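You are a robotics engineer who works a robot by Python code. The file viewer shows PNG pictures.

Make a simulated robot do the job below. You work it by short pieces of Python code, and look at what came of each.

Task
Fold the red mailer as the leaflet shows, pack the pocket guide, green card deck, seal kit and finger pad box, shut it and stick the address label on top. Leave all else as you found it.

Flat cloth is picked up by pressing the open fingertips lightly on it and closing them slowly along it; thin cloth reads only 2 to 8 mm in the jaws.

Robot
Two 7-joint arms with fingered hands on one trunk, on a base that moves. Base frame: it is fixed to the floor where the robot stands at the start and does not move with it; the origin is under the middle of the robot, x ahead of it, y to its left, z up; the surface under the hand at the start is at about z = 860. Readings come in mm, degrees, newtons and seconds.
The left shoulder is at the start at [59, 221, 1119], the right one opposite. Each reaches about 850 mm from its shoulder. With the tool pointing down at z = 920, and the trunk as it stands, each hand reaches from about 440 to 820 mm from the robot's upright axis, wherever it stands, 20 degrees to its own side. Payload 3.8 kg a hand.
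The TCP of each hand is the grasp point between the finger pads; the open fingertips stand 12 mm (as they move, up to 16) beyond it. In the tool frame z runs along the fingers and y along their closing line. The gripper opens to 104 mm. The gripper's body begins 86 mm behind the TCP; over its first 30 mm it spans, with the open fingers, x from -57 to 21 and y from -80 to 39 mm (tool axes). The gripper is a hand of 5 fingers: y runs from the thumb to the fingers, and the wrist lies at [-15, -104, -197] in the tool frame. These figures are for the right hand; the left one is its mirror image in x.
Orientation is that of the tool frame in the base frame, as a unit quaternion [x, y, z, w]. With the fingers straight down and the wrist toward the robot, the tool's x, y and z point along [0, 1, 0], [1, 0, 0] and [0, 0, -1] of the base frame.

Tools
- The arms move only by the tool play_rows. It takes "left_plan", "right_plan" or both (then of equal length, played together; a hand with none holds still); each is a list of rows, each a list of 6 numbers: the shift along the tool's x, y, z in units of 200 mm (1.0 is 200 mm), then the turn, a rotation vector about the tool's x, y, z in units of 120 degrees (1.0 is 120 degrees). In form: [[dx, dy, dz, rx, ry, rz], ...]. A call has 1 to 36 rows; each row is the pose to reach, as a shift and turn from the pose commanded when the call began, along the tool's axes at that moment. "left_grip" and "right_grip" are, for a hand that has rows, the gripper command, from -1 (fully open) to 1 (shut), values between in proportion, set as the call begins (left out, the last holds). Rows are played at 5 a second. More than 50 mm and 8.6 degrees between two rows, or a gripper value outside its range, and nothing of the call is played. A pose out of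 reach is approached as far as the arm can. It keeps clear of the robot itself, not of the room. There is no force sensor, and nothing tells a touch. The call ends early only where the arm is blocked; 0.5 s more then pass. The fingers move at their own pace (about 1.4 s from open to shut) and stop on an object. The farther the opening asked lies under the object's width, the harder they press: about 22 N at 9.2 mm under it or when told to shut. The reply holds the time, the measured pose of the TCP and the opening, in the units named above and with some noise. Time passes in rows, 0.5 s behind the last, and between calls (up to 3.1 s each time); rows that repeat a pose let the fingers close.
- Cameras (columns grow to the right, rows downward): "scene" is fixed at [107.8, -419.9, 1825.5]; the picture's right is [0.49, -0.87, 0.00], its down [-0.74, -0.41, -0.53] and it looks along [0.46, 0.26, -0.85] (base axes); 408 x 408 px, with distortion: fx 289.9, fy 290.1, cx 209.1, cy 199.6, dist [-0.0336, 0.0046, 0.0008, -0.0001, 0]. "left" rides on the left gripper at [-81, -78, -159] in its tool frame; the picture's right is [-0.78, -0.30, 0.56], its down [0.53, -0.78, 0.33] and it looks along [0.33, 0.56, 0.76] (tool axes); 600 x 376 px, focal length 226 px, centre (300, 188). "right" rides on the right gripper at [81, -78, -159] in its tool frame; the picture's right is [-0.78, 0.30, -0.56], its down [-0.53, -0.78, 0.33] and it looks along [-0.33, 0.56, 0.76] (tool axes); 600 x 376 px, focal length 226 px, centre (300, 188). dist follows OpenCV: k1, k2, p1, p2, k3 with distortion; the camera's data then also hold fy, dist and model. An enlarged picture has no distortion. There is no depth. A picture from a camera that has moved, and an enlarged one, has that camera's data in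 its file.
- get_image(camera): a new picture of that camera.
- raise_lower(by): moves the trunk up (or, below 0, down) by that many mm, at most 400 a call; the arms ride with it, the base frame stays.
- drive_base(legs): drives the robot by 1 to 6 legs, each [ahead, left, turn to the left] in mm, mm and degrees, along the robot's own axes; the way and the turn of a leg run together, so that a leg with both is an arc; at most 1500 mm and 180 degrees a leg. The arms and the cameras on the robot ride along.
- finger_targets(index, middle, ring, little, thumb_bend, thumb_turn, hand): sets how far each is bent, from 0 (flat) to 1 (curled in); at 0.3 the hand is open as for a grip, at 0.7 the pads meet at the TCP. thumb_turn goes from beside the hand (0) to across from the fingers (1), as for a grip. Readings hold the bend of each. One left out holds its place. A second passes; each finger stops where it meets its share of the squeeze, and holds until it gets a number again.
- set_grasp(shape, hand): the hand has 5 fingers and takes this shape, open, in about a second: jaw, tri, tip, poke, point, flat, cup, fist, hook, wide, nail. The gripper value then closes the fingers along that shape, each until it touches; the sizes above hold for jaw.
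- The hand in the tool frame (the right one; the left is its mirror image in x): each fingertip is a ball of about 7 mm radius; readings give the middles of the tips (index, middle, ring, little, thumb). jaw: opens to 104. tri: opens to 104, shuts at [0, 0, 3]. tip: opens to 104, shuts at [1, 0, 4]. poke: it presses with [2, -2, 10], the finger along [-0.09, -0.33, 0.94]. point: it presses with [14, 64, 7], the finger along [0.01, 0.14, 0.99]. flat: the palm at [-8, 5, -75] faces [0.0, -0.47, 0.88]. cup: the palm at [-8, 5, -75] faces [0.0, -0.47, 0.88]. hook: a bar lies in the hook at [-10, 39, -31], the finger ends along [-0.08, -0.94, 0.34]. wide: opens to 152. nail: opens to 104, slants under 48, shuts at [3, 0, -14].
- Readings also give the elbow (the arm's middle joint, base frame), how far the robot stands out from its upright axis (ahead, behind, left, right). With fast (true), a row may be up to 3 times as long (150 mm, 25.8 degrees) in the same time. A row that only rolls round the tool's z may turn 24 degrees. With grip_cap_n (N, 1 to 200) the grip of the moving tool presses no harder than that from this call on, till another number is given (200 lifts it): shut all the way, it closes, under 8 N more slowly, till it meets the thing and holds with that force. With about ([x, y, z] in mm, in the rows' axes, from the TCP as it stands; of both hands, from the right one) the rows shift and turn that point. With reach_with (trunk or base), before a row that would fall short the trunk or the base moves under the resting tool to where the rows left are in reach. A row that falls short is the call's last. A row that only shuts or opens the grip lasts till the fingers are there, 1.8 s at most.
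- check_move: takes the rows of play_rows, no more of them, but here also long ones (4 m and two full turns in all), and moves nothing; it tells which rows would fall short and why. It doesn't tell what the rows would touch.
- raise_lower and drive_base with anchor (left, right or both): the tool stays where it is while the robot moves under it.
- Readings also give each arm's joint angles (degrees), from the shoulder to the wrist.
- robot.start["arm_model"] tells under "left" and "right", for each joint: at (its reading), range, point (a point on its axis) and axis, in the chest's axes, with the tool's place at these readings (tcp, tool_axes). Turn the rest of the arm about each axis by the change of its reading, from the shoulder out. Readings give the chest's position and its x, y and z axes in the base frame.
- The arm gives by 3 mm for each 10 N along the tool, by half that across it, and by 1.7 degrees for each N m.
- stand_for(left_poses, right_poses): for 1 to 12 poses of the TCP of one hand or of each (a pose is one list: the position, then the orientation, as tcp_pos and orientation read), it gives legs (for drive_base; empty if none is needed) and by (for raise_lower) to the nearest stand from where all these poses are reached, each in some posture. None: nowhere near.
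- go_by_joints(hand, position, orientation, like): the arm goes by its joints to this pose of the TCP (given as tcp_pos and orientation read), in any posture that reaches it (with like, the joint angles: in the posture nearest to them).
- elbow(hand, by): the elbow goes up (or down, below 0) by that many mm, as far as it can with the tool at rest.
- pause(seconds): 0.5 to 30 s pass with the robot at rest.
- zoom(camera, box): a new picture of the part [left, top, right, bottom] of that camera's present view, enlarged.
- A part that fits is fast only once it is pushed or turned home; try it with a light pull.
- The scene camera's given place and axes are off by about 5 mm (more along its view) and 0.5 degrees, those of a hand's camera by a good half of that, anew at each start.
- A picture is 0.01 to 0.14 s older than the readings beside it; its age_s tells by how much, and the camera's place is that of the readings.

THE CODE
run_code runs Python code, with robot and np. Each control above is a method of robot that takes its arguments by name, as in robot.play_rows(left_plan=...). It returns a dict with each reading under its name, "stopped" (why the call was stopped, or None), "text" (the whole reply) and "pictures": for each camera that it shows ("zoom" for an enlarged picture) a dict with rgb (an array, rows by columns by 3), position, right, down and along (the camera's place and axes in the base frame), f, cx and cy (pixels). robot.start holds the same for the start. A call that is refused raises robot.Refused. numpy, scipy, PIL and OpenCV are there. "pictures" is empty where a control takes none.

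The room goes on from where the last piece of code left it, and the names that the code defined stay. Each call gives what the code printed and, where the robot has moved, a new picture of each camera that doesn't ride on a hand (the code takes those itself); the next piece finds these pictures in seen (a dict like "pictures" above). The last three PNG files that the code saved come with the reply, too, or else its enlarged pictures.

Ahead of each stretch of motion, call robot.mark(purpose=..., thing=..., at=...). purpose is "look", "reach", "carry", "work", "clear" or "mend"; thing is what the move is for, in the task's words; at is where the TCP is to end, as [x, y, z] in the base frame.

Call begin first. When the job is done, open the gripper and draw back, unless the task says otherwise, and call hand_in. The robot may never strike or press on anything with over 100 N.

Request:
begin()

```text
The code runs in /workdir/runs/start0.
t: 0.0
left_tcp_pos: [587.3, -23.6, 1093.0]
left_orientation: [0.707, 0.707, 0.0, 0.0]
left_grip_width: 103.5
left_shape: jaw
left_bend: [0.3, 0.3, 0.3, 0.3, 0.3, 0.97]
left_fingertips: [[-5.7, 58.4, 2.4], [10.9, 59.2, 4.2], [27.9, 60.0, 0.7], [43.6, 57.0, -18.7], [-0.9, -59.0, 1.9]]
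left_joint angles: [112.6, 15.4, -77.7, 80.9, -114.0, 91.3, -117.3]
left_elbow: [338.8, 273.6, 1186.9]
right_tcp_pos: [353.7, -394.3, 1080.6]
right_orientation: [0.707, 0.707, -0.001, -0.001]
right_grip_width: 103.9
right_shape: jaw
right_bend: [0.3, 0.3, 0.3, 0.3, 0.3, 0.97]
right_fingertips: [[5.5, 58.1, 3.1], [-10.8, 59.1, 3.6], [-27.5, 59.4, -0.1], [-43.2, 56.6, -19.2], [1.1, -58.9, 1.2]]
right_joint angles: [63.7, 132.7, -35.1, 131.3, 116.9, -56.3, 13.3]
right_elbow: [-76.5, -446.9, 1246.5]
trunk travel left (down, up): [-200.0, 256.0]
robot x, y, heading: [-1.0, 3.6, -0.2]
stands out: [663.0, 316.0, 341.0, 519.0]
chest position: [19.5, 0.7, 1126.4]
chest axes: [[0.9851, 0.0, -0.1721], [0.0, 1.0, 0.0001], [0.1721, -0.0001, 0.9851]]
at 0 s; pictures: scene
```

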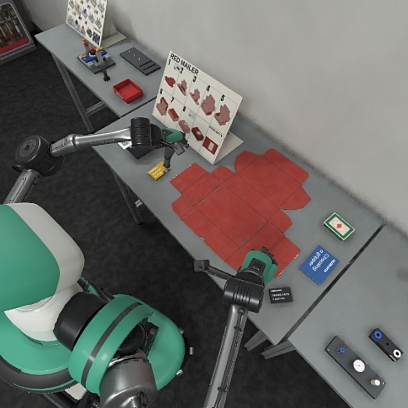

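```python
from PIL import Image
import json
def save(p,name,scale=1):
    im=Image.fromarray(p['rgb'].astype(np.uint8))
    if scale!=1: im=im.resize((int(im.width*scale),int(im.height*scale)),Image.LANCZOS)
    im.save(name)
print(robot.start.keys())
print({k:v for k,v in robot.start['pictures']['scene'].items() if k!='rgb'})
z=robot.zoom(camera='scene',box=[145,45,255,170])
print(z['text'])
p=z['pictures']['zoom']; print(p['rgb'].shape)
save(p,'z1.png',2)
z=robot.zoom(camera='scene',box=[160,135,320,295])
save(z['pictures']['zoom'],'z2.png',2)
z=robot.get_image(camera='left')
save(z['pictures']['left'],'z3.png',2)
```

```text
dict_keys(['stopped', 'text', 't', 'left_tcp_pos', 'left_orientation', 'left_grip_width', 'left_shape', 'left_bend', 'left_fingertips', 'left_joint angles', 'left_elbow', 'right_tcp_pos', 'right_orientation', 'right_grip_width', 'right_shape', 'right_bend', 'right_fingertips', 'right_joint angles', 'right_elbow', 'trunk travel left (down, up)', 'robot x, y, heading', 'stands out', 'chest position', 'chest axes', 'pictures', 'arm_model'])
{'position': array([ 107.8, -419.9, 1825.5]), 'right': array([ 0.4854, -0.8743,  0.    ]), 'down': array([-0.7408, -0.4113, -0.5311]), 'along': array([ 0.4644,  0.2578, -0.8473]), 'f': 289.9, 'cx': 209.1, 'cy': 199.6, 'fy': 290.1, 'dist': array([-0.0336,  0.0046,  0.0008, -0.0001,  0.    ]), 'model': 'radial', 'age_s': 0.048}
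3.22 times; it has an f, cx and cy of its own
(408, 408, 3)
at 0 s; pictures: z1.png, z2.png, z3.png
```

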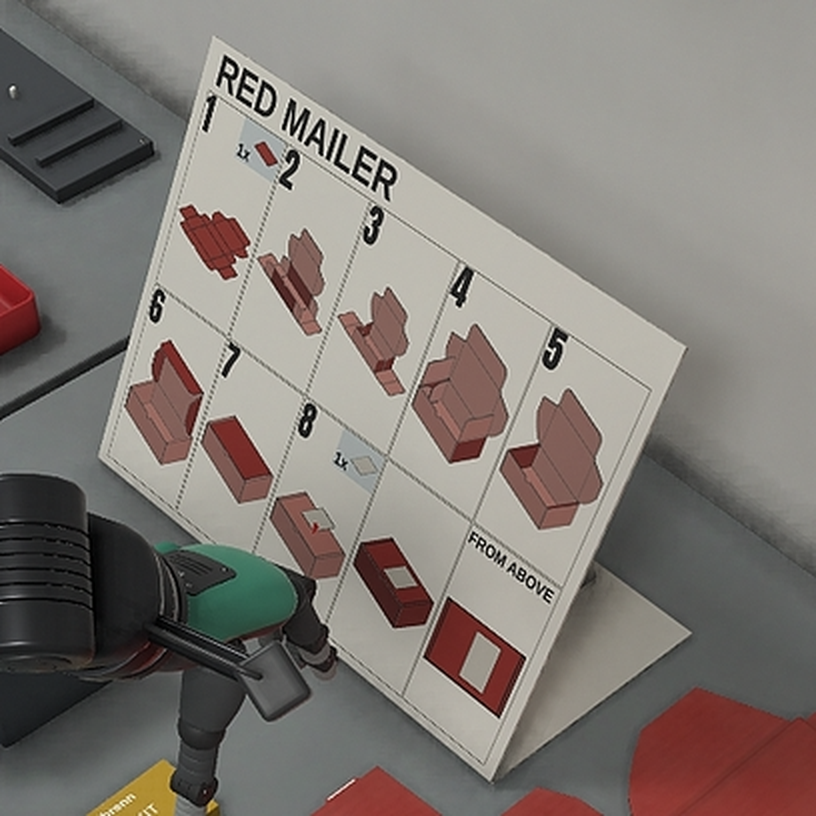

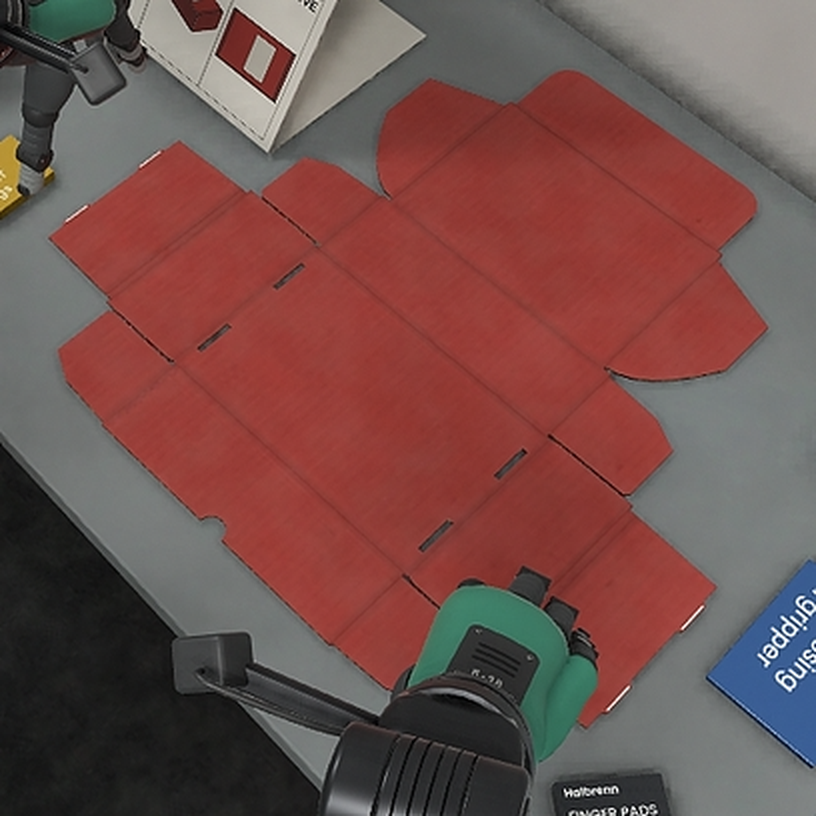

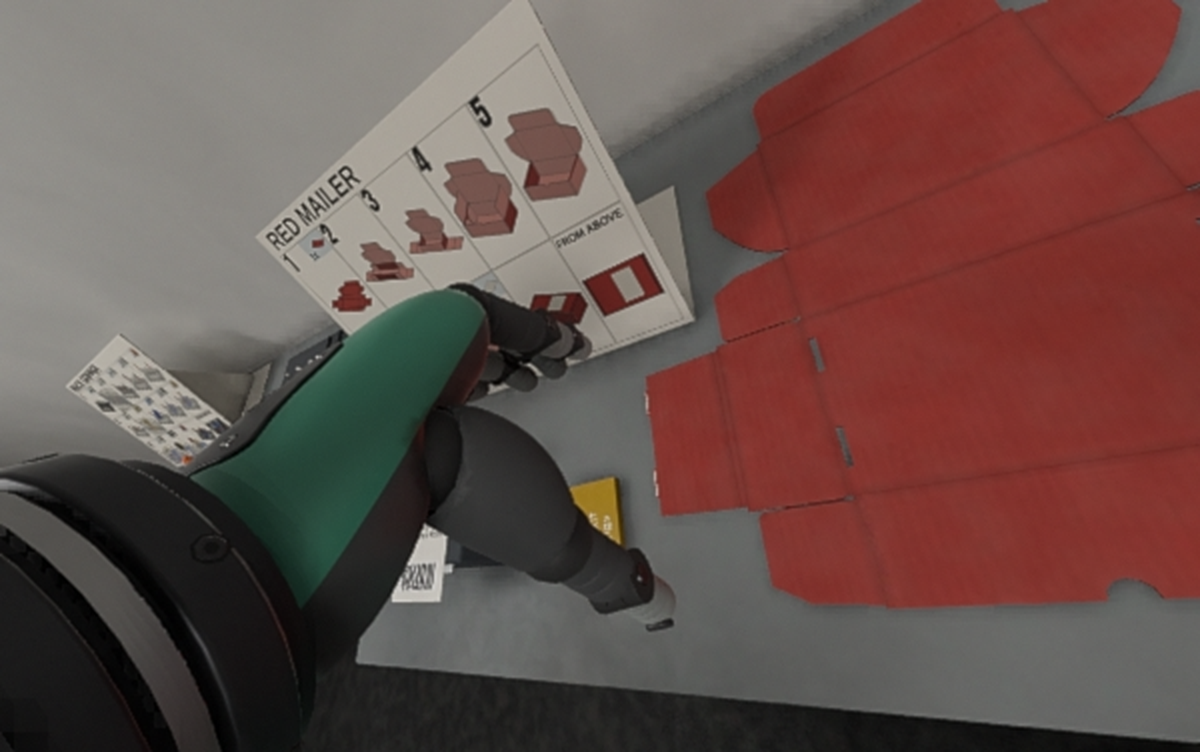

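```python
import cv2
def zz(cam,box):
    return robot.zoom(camera=cam,box=box)['pictures']['zoom']
def pose(p): return {k:v for k,v in p.items() if k!='rgb'}
a=zz('scene',[155,62,215,122]); save(a,'z1.png',2.4)
b=zz('scene',[185,75,245,135]); save(b,'z2.png',2.4)
c=zz('scene',[165,105,225,165]); save(c,'z3.png',2.4)
```

```text
at 0 s; pictures: z1.png, z2.png, z3.png
```

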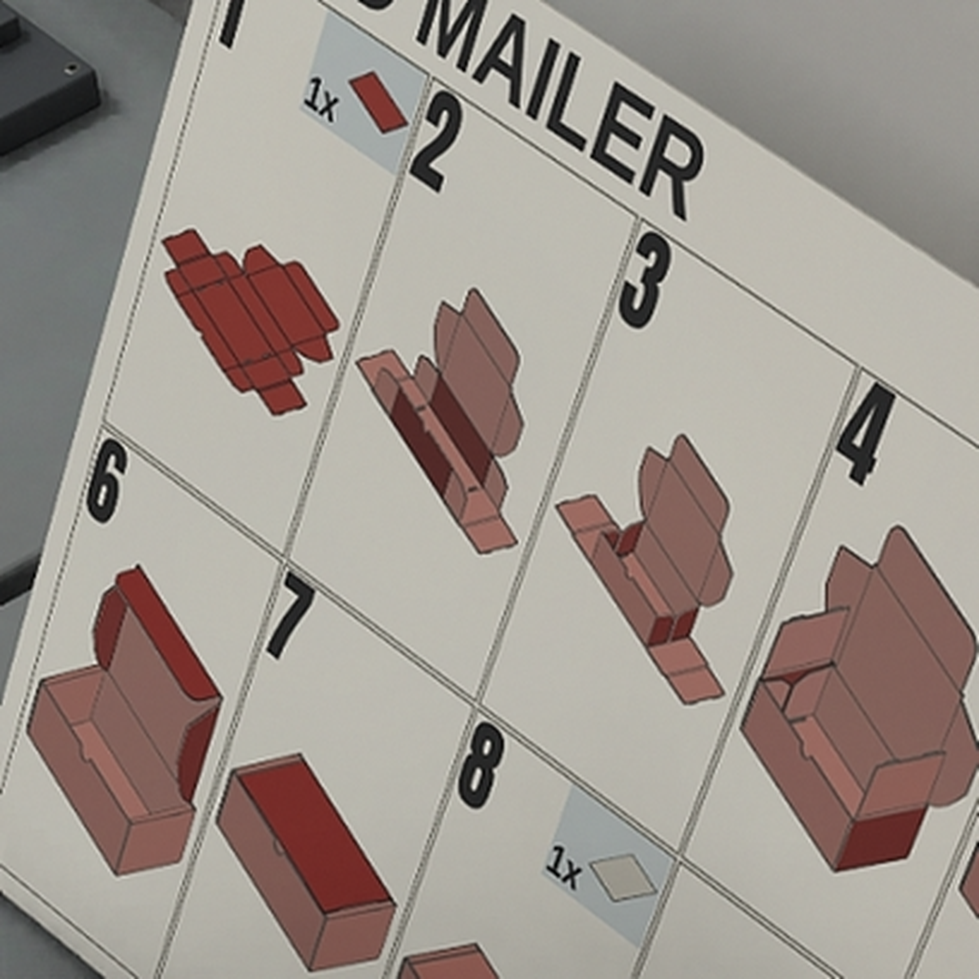

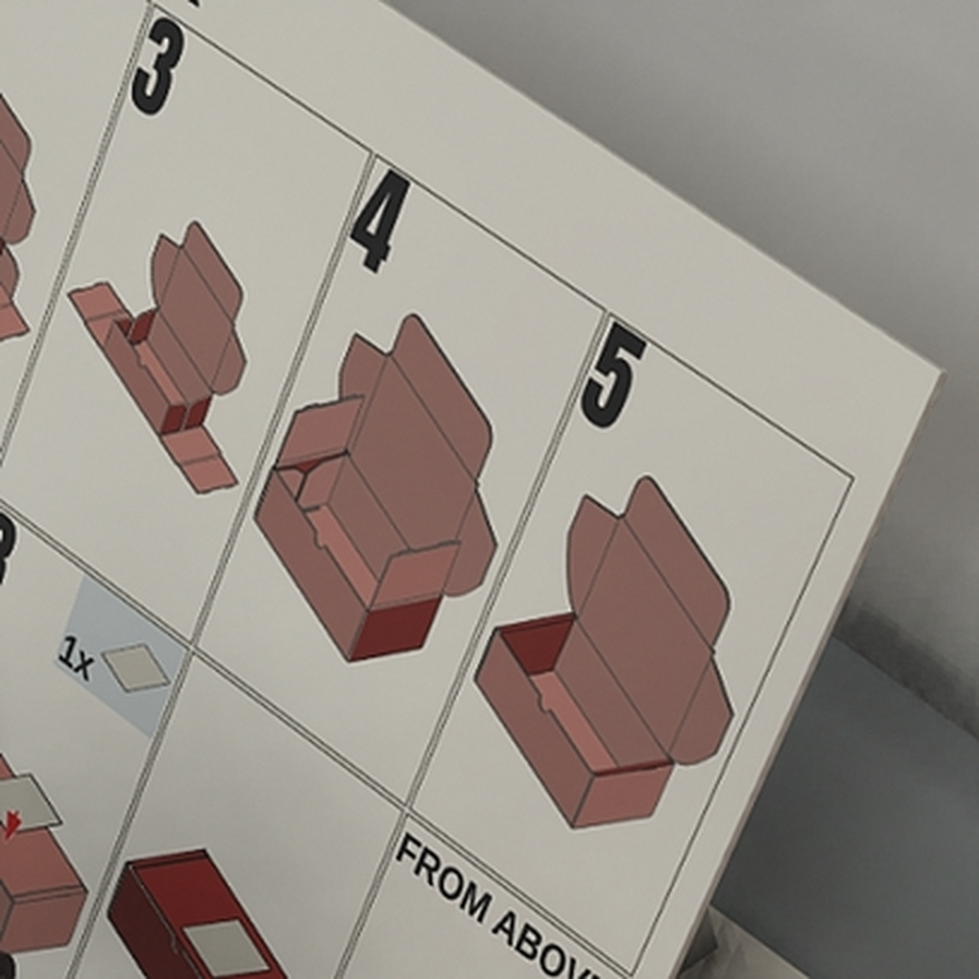

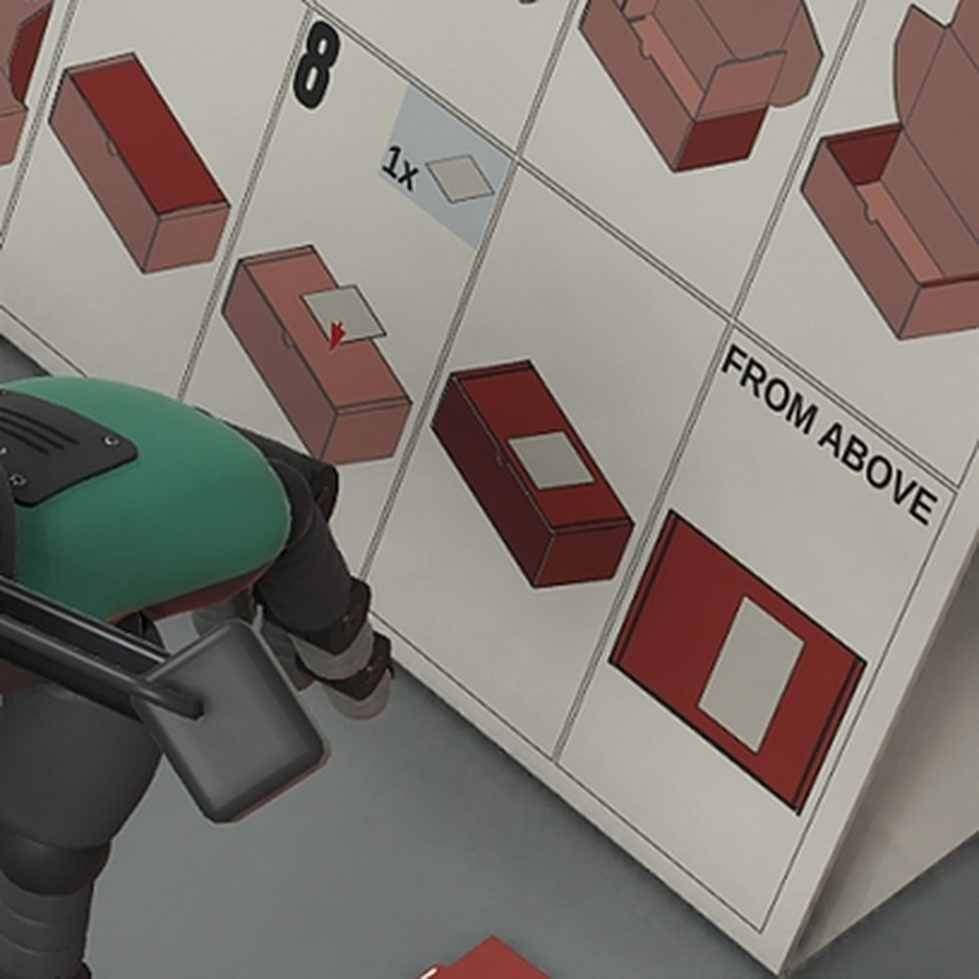

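```python
a=zz('scene',[255,200,375,320]); save(a,'z1.png',2.4)
b=zz('scene',[105,115,185,195]); save(b,'z2.png',2.4)
c=robot.get_image(camera='right')['pictures']['right']; save(c,'z3.png',2)
print(pose(c))
```

```text
{'position': array([ 276.3, -313.9, 1241.1]), 'right': array([ 0.2968, -0.7758,  0.5568]), 'down': array([-0.7765, -0.5354, -0.3321]), 'along': array([ 0.5557, -0.3338, -0.7614]), 'f': 226.4, 'cx': 300.0, 'cy': 188.0, 'age_s': 0.049}
at 0 s; pictures: z1.png, z2.png, z3.png
```

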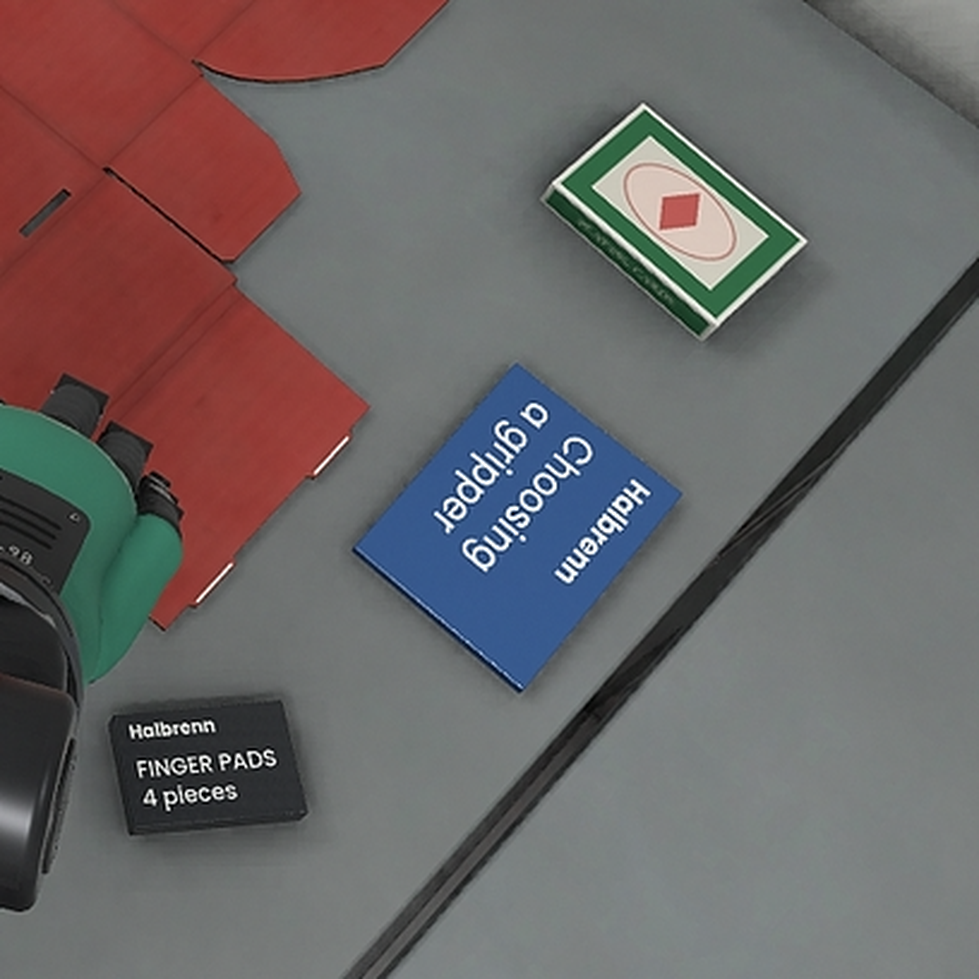

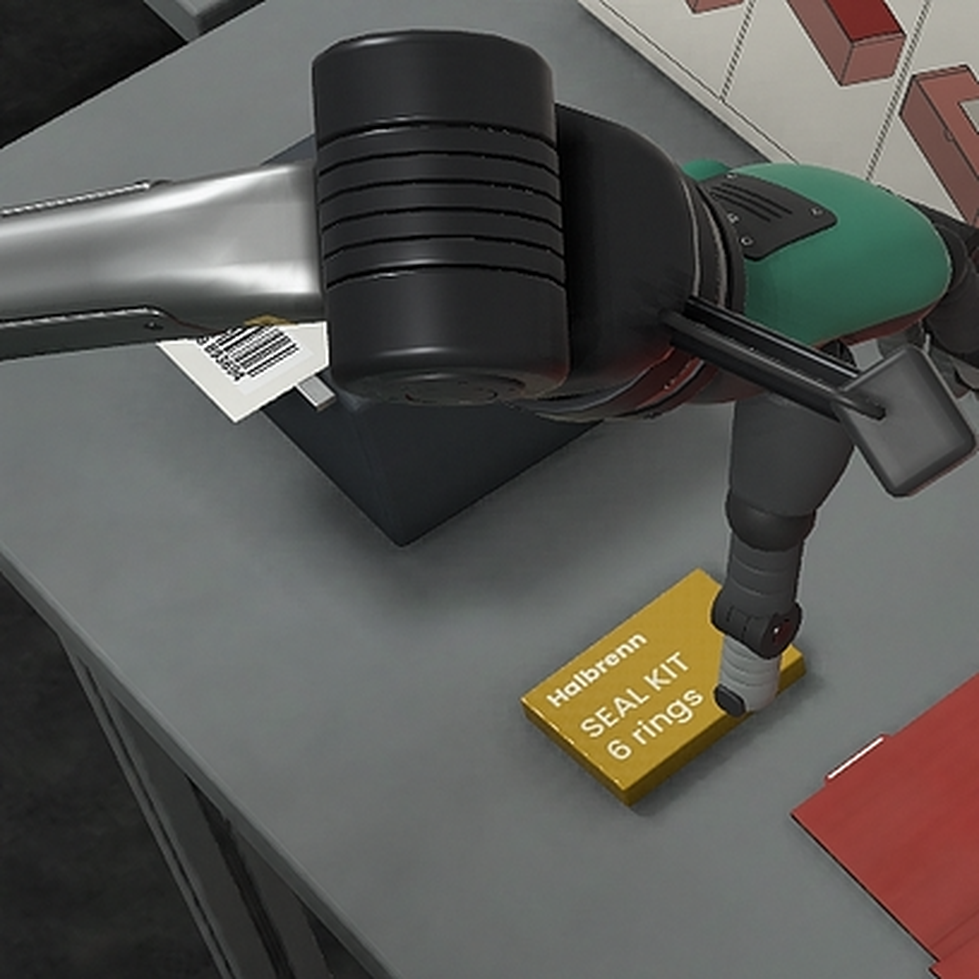

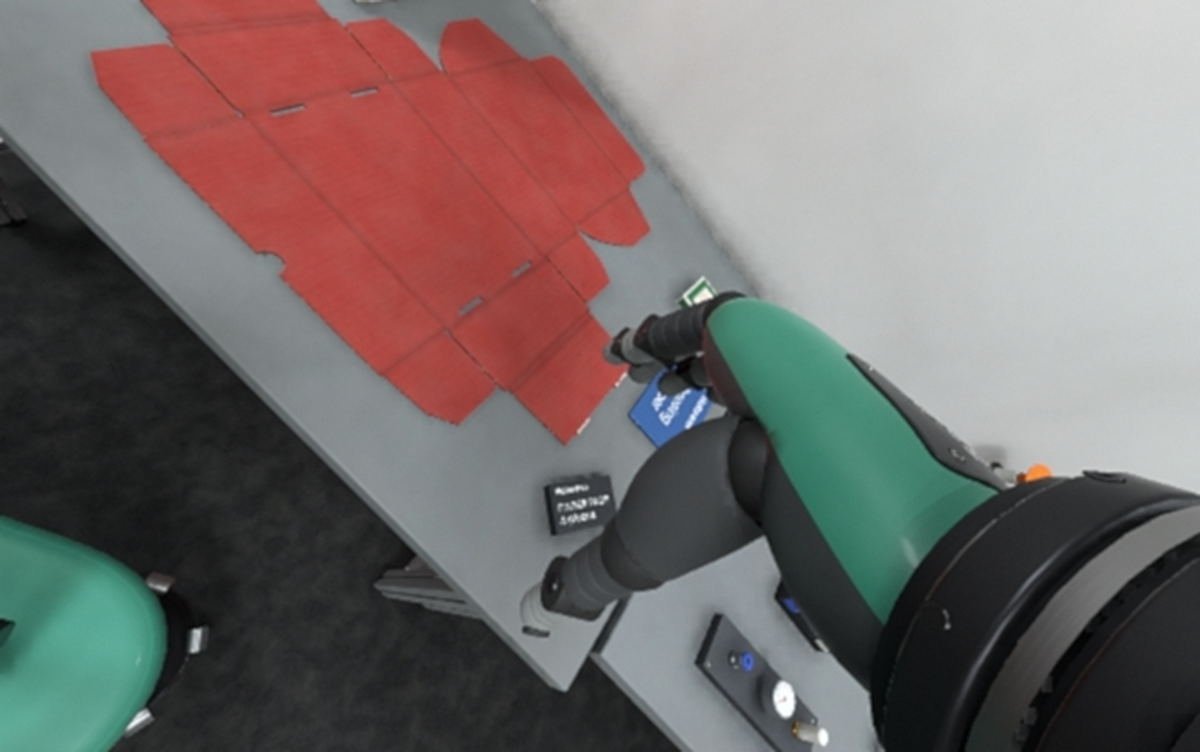

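```python
from scipy.spatial.transform import Rotation as Rot
from PIL import ImageDraw
np.set_printoptions(precision=2,suppress=True,linewidth=160)
def proj(p,X):
    X=np.asarray(X,float); d=X-p['position']
    x=d@p['right']; y=d@p['down']; zc=d@p['along']
    x=x/zc; y=y/zc
    if 'dist' in p and p['dist'] is not None:
        k1,k2,p1,p2,k3=p['dist']; r2=x*x+y*y; rad=1+k1*r2+k2*r2*r2+k3*r2**3
        x,y=x*rad+2*p1*x*y+p2*(r2+2*x*x), y*rad+p1*(r2+2*y*y)+2*p2*x*y
    return np.stack([p['f']*x+p['cx'],p.get('fy',p['f'])*y+p['cy']],-1)
def ray(p,u,v):
    x=(u-p['cx'])/p['f']; y=(v-p['cy'])/p.get('fy',p['f'])
    if 'dist' in p and p['dist'] is not None:
        K=np.array([[p['f'],0,p['cx']],[0,p.get('fy',p['f']),p['cy']],[0,0,1]])
        x,y=cv2.undistortPoints(np.array([[[u,v]]],float),K,np.array(p['dist'],float))[0,0]
    d=x*p['right']+y*p['down']+p['along']; return d/np.linalg.norm(d)
def onz(p,u,v,z):
    d=ray(p,u,v); return p['position']+d*(z-p['position'][2])/d[2]
def tri(obs):
    A=np.zeros((3,3));b=np.zeros(3)
    for p,u,v in obs:
        d=ray(p,u,v);M=np.eye(3)-np.outer(d,d);A+=M;b+=M@p['position']
    X=np.linalg.solve(A,b)
    return X,[np.linalg.norm(np.cross(X-p['position'],ray(p,u,v))) for p,u,v in obs]
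def ortho(p,xr,yr,z,s=1.5,grid=50):
    # picture up = +x, left = +y
    H=int((xr[1]-xr[0])*s);W=int((yr[1]-yr[0])*s)
    xs=xr[1]-(np.arange(H)+.5)/s; ys=yr[1]-(np.arange(W)+.5)/s
    X,Y=np.meshgrid(xs,ys,indexing='ij')
    P=np.stack([X,Y,np.full_like(X,z)],-1)
    uv=proj(p,P).astype(np.float32)
    im=cv2.remap(p['rgb'].astype(np.uint8),uv[...,0]-OFF,uv[...,1]-OFF,cv2.INTER_CUBIC)
    im[((P-p['position'])@p['along'])<=0]=0
    im=Image.fromarray(im)
    if grid:
        d=ImageDraw.Draw(im,'RGBA')
        for x in range(int(np.ceil(xr[0]/grid)*grid),int(xr[1]),grid):
            r=(xr[1]-x)*s; d.line([(0,r),(W,r)],fill=(255,255,0,70)); d.text((2,r),str(x),fill=(255,255,0))
        for y in range(int(np.ceil(yr[0]/grid)*grid),int(yr[1]),grid):
            c=(yr[1]-y)*s; d.line([(c,0),(c,H)],fill=(255,255,0,70)); d.text((c+2,2),str(y),fill=(255,255,0))
    return im
OFF=0.5
S0=zz('scene',[160,135,320,295]); print(pose(S0))
L0=robot.get_image(camera='left')['pictures']['left']; R0=robot.get_image(camera='right')['pictures']['right']
print(pose(L0))
ortho(S0,(340,950),(-560,200),860).save('z1.png')
ortho(L0,(340,950),(-560,200),860).save('z2.png')
ortho(R0,(340,950),(-560,200),860).save('z3.png')
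```

```text
{'position': array([ 107.8, -419.9, 1825.5]), 'right': array([ 0.49, -0.87,  0.  ]), 'down': array([-0.74, -0.41, -0.53]), 'along': array([ 0.46,  0.26, -0.85]), 'f': 734.2, 'cx': 124.8, 'cy': 164.6, 'age_s': 0.048}
{'position': array([ 509.1, -103.8, 1252.5]), 'right': array([-0.3 , -0.78, -0.56]), 'down': array([-0.78,  0.53, -0.33]), 'along': array([ 0.55,  0.33, -0.76]), 'f': 226.4, 'cx': 300.0, 'cy': 188.0, 'age_s': 0.055}
at 0 s; pictures: z1.png, z2.png, z3.png
```

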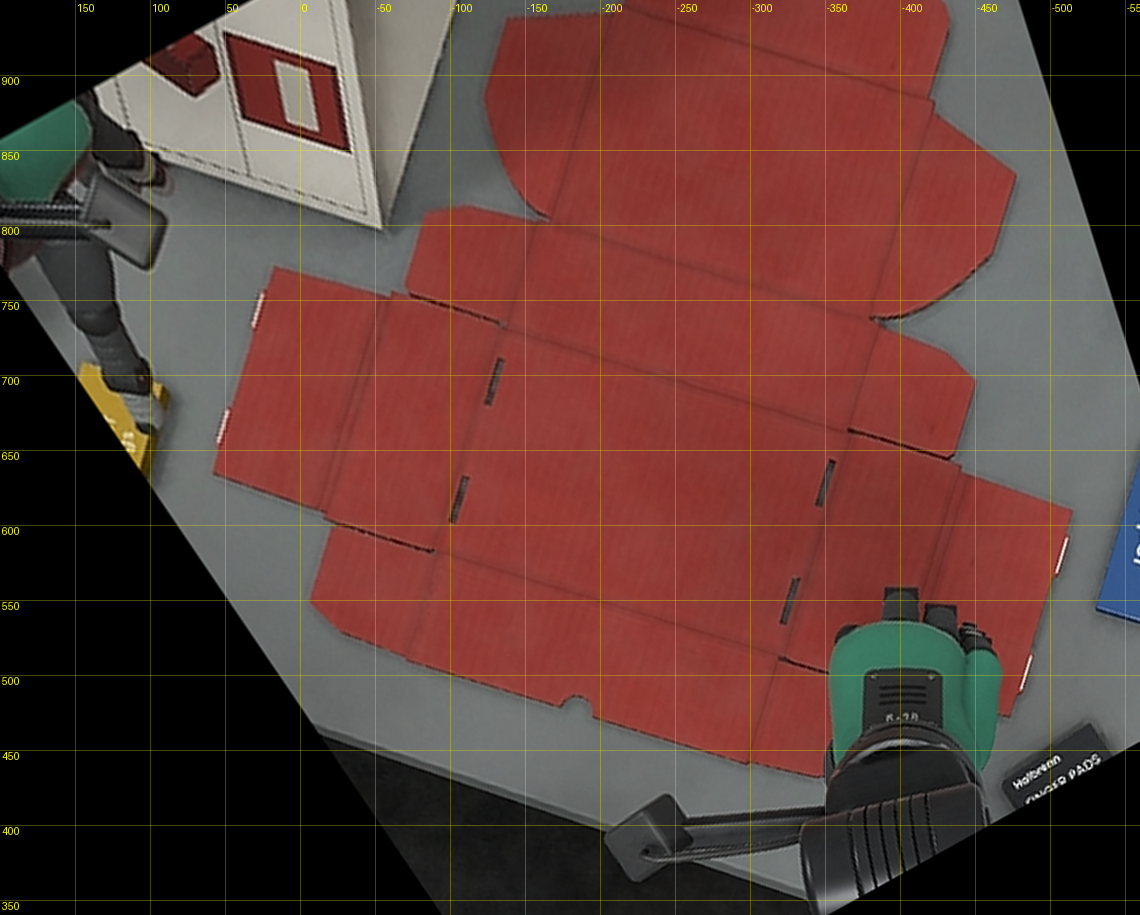

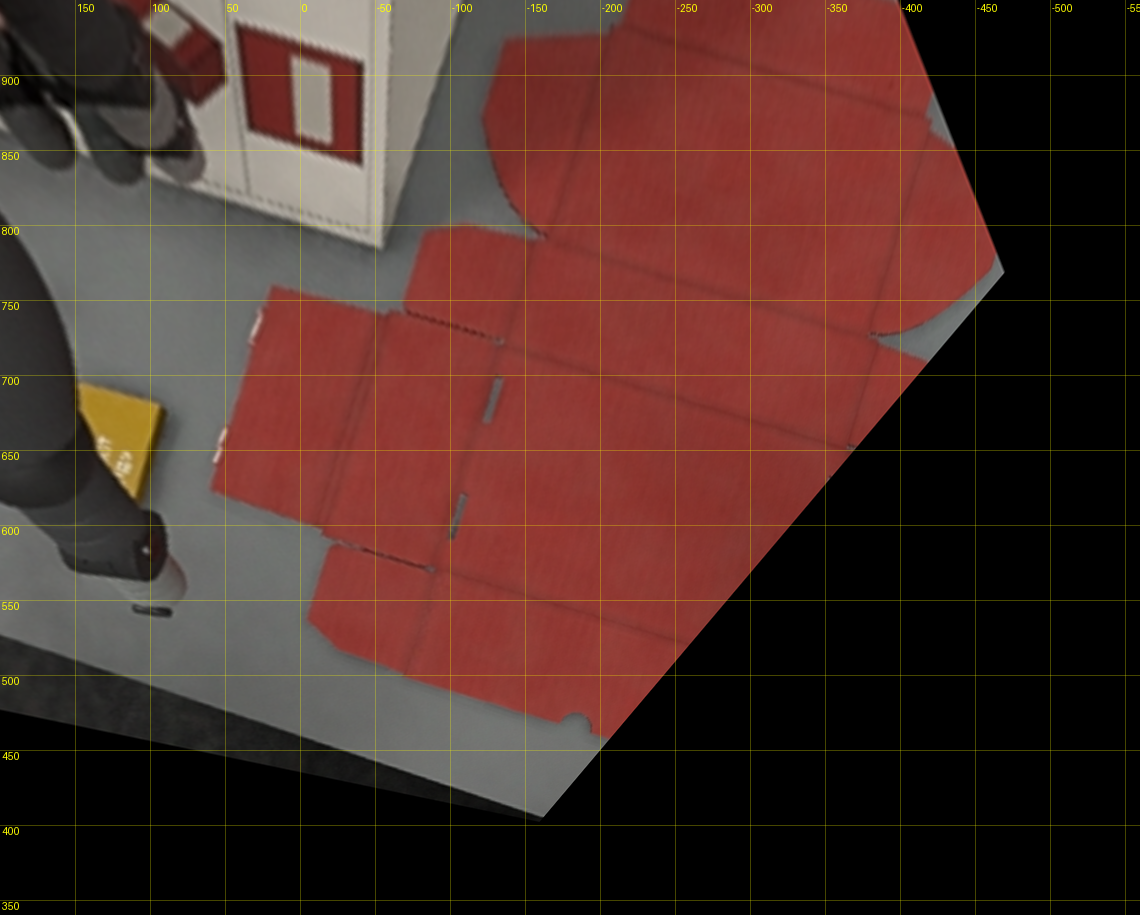

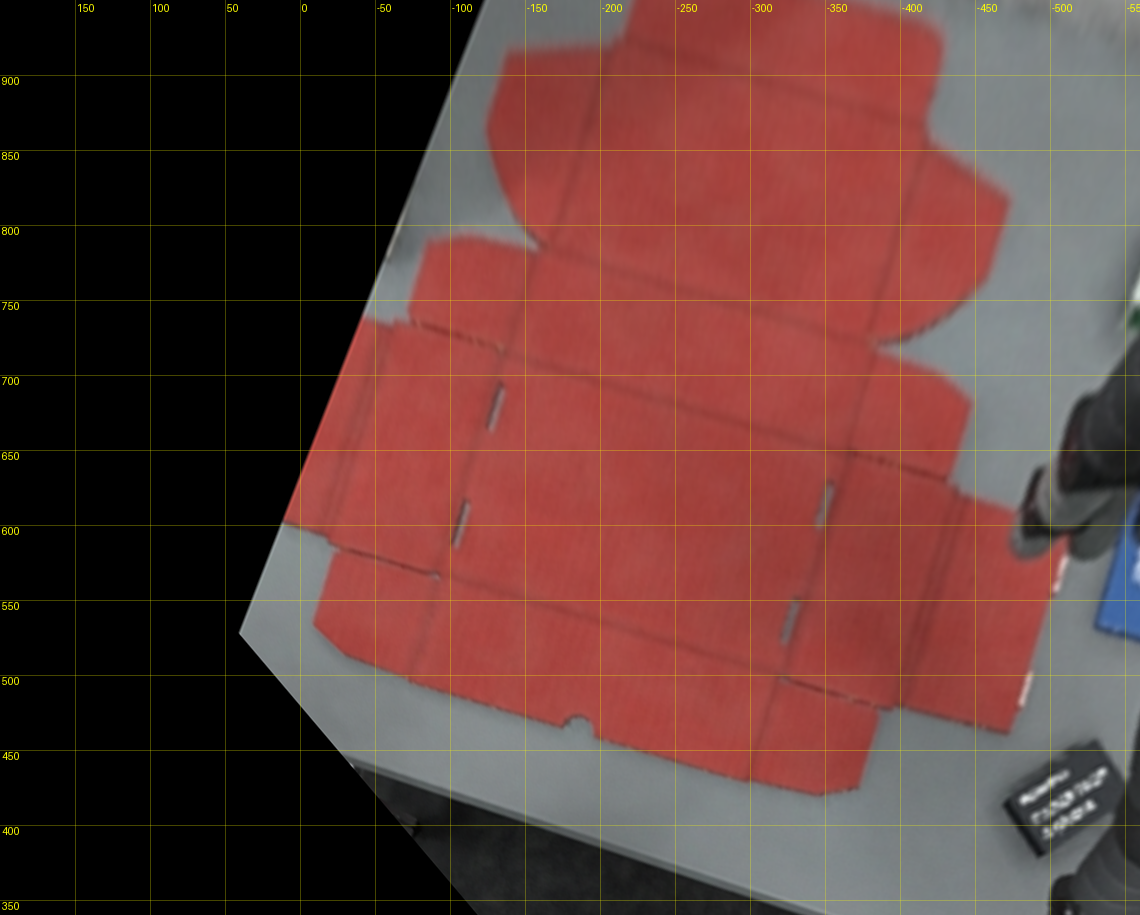

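```python
def cam_now(cam):
    return robot.get_image(camera=cam)['pictures'][cam]
def zat(cam,X,half,base=None):
    p=base if base is not None else cam_now(cam)
    u,v=proj(p,np.array(X,float))
    H,W=p['rgb'].shape[:2]
    hx=half*W/H; hy=half
    u=min(max(u,hx),W-hx); v=min(max(v,hy),H-hy)
    return zz(cam,[float(u-hx),float(v-hy),float(u+hx),float(v+hy)])
a=zat('left',[680,20,860],40); save(a,'z1.png',2)
b=zat('left',[520,-50,860],40); save(b,'z2.png',2)
c=zat('right',[500,-420,860],40); save(c,'z3.png',2)
print(a['rgb'].shape,pose(a))
```

```text
(376, 600, 3) {'position': array([ 509.1, -103.8, 1252.5]), 'right': array([-0.3 , -0.78, -0.56]), 'down': array([-0.78,  0.53, -0.33]), 'along': array([ 0.55,  0.33, -0.76]), 'f': 1064.1, 'cx': 126.1, 'cy': 32.4, 'age_s': 0.055}
at 0 s; pictures: z1.png, z2.png, z3.png
```

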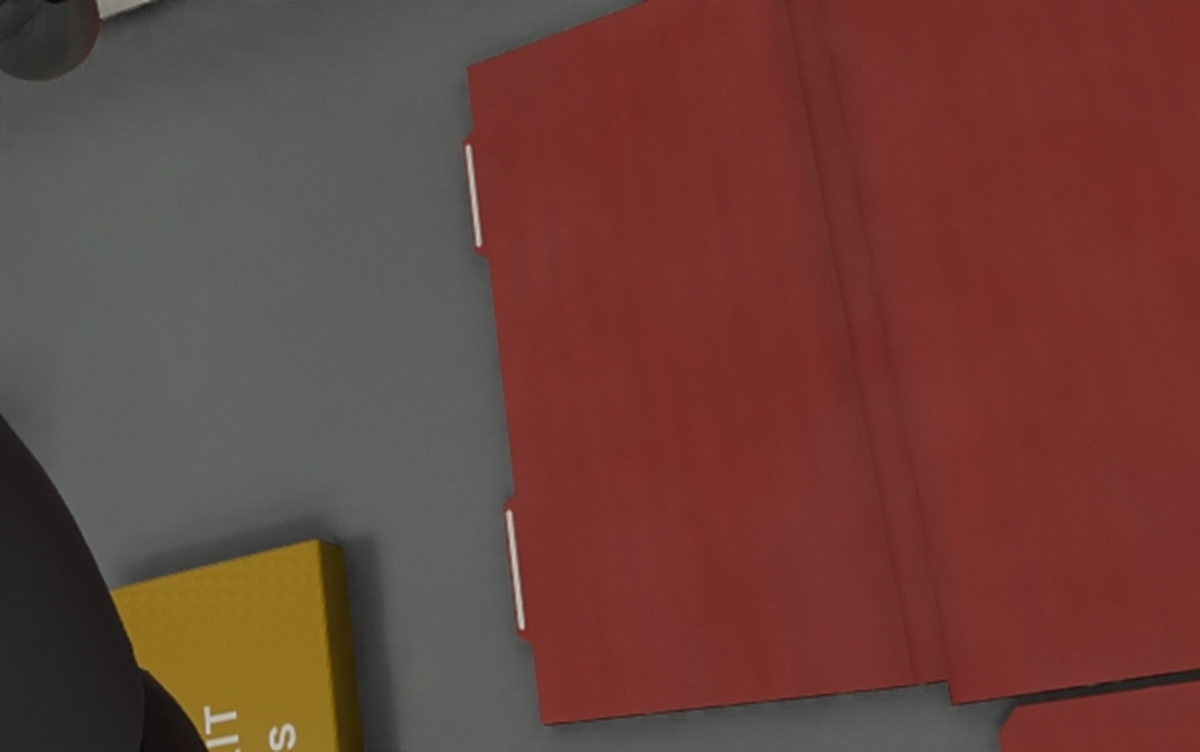

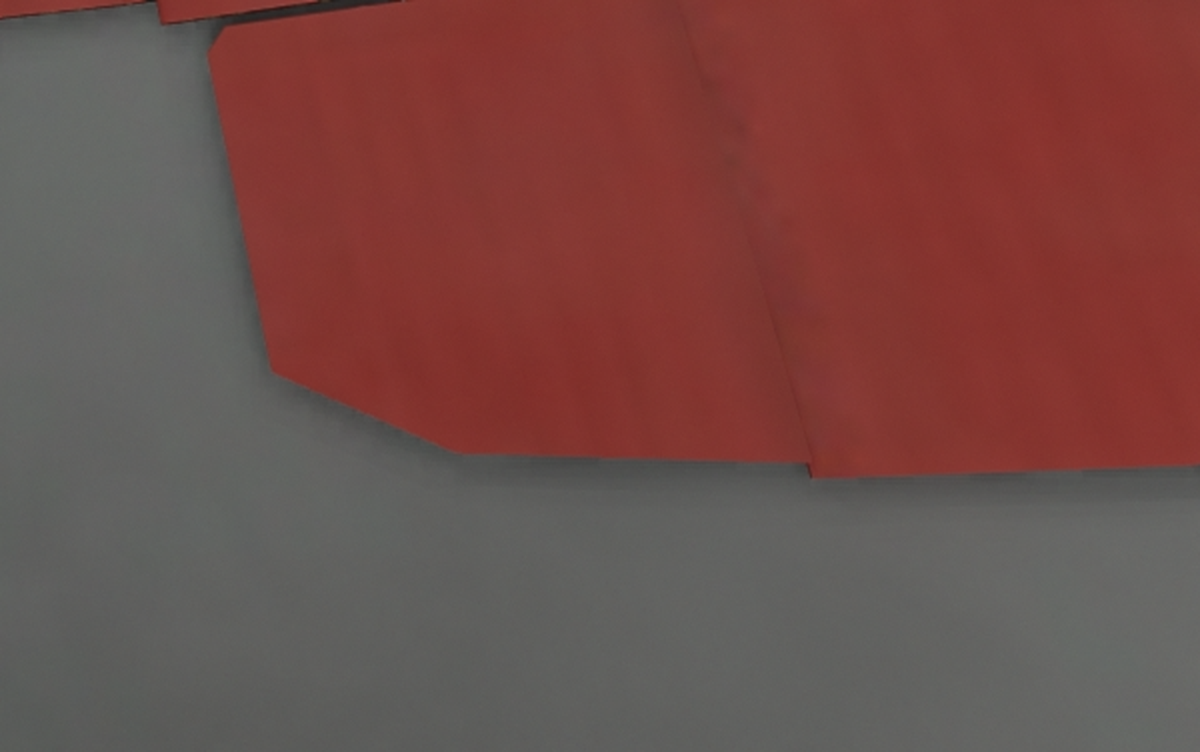

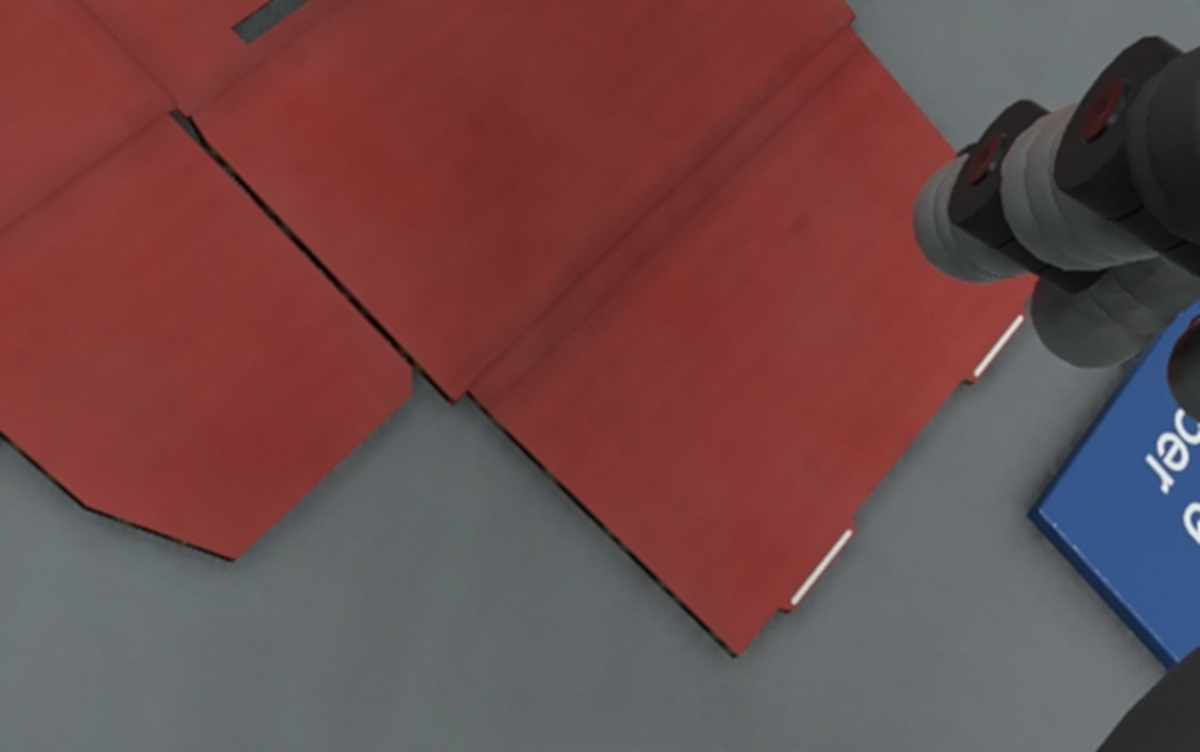

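```python
def tiles(cam,box,n,m):
    x0,y0,x1,y1=box; out=[]
    for i in range(n):
        for j in range(m):
            w=(x1-x0)/n;h=(y1-y0)/m
            out.append(zz(cam,[max(0,x0+i*w-3),max(0,y0+j*h-3),min(x0+(i+1)*w+3,408 if cam=='scene' else 600),min(y0+(j+1)*h+3,408 if cam=='scene' else 376)]))
    return out
TS=tiles('scene',[110,120,380,330],4,3)
TL=tiles('left',[150,0,600,376],4,5)
TR=tiles('right',[0,0,400,330],4,5)
class Frame:
    def __init__(s,o,th): s.o=np.array(o,float); s.th=th; s.R=Rot.from_euler('z',th,degrees=True).as_matrix()
    def w(s,p): return np.asarray(p,float)@s.R.T+s.o
    def l(s,P): return (np.asarray(P,float)-s.o)@s.R
B=Frame([610,-226,860],-16.5)
def mosaic(ps,F,ur,vr,z=0,s=2,grid=50,fix=None):
    H=int((ur[1]-ur[0])*s);W=int((vr[1]-vr[0])*s)
    us=ur[1]-(np.arange(H)+.5)/s; vs=vr[1]-(np.arange(W)+.5)/s
    U,V=np.meshgrid(us,vs,indexing='ij')
    P=F.w(np.stack([U,V,np.full_like(U,z)],-1))
    out=np.zeros((H,W,3),np.uint8); best=np.zeros((H,W))
    for p in ps:
        if fix: p=fix(p)
        uv=proj(p,P).astype(np.float32); h,w=p['rgb'].shape[:2]
        sc=np.minimum(np.minimum(uv[...,0],w-uv[...,0]),np.minimum(uv[...,1],h-uv[...,1]))
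        sc[((P-p['position'])@p['along'])<=0]=-1
        m=sc>best
        if not m.any(): continue
        im=cv2.remap(p['rgb'].astype(np.uint8),uv[...,0]-OFF,uv[...,1]-OFF,cv2.INTER_CUBIC)
        out[m]=im[m];best[m]=sc[m]
    im=Image.fromarray(out)
    if grid:
        d=ImageDraw.Draw(im,'RGBA')
        for x in range(int(np.ceil(ur[0]/grid)*grid),int(ur[1]),grid):
            r=(ur[1]-x)*s; d.line([(0,r),(W,r)],fill=(255,255,0,50)); d.text((2,r),str(x),fill=(255,255,0))
        for y in range(int(np.ceil(vr[0]/grid)*grid),int(vr[1]),grid):
            c=(vr[1]-y)*s; d.line([(c,0),(c,H)],fill=(255,255,0,50)); d.text((c+2,2),str(y),fill=(255,255,0))
    return im
mosaic(TS,B,(-220,420),(-350,350)).save('z1.png')
mosaic(TL,B,(-220,420),(-350,350)).save('z2.png')
mosaic(TR,B,(-220,420),(-350,350)).save('z3.png')
```

```text
at 0 s; pictures: z1.png, z2.png, z3.png
```

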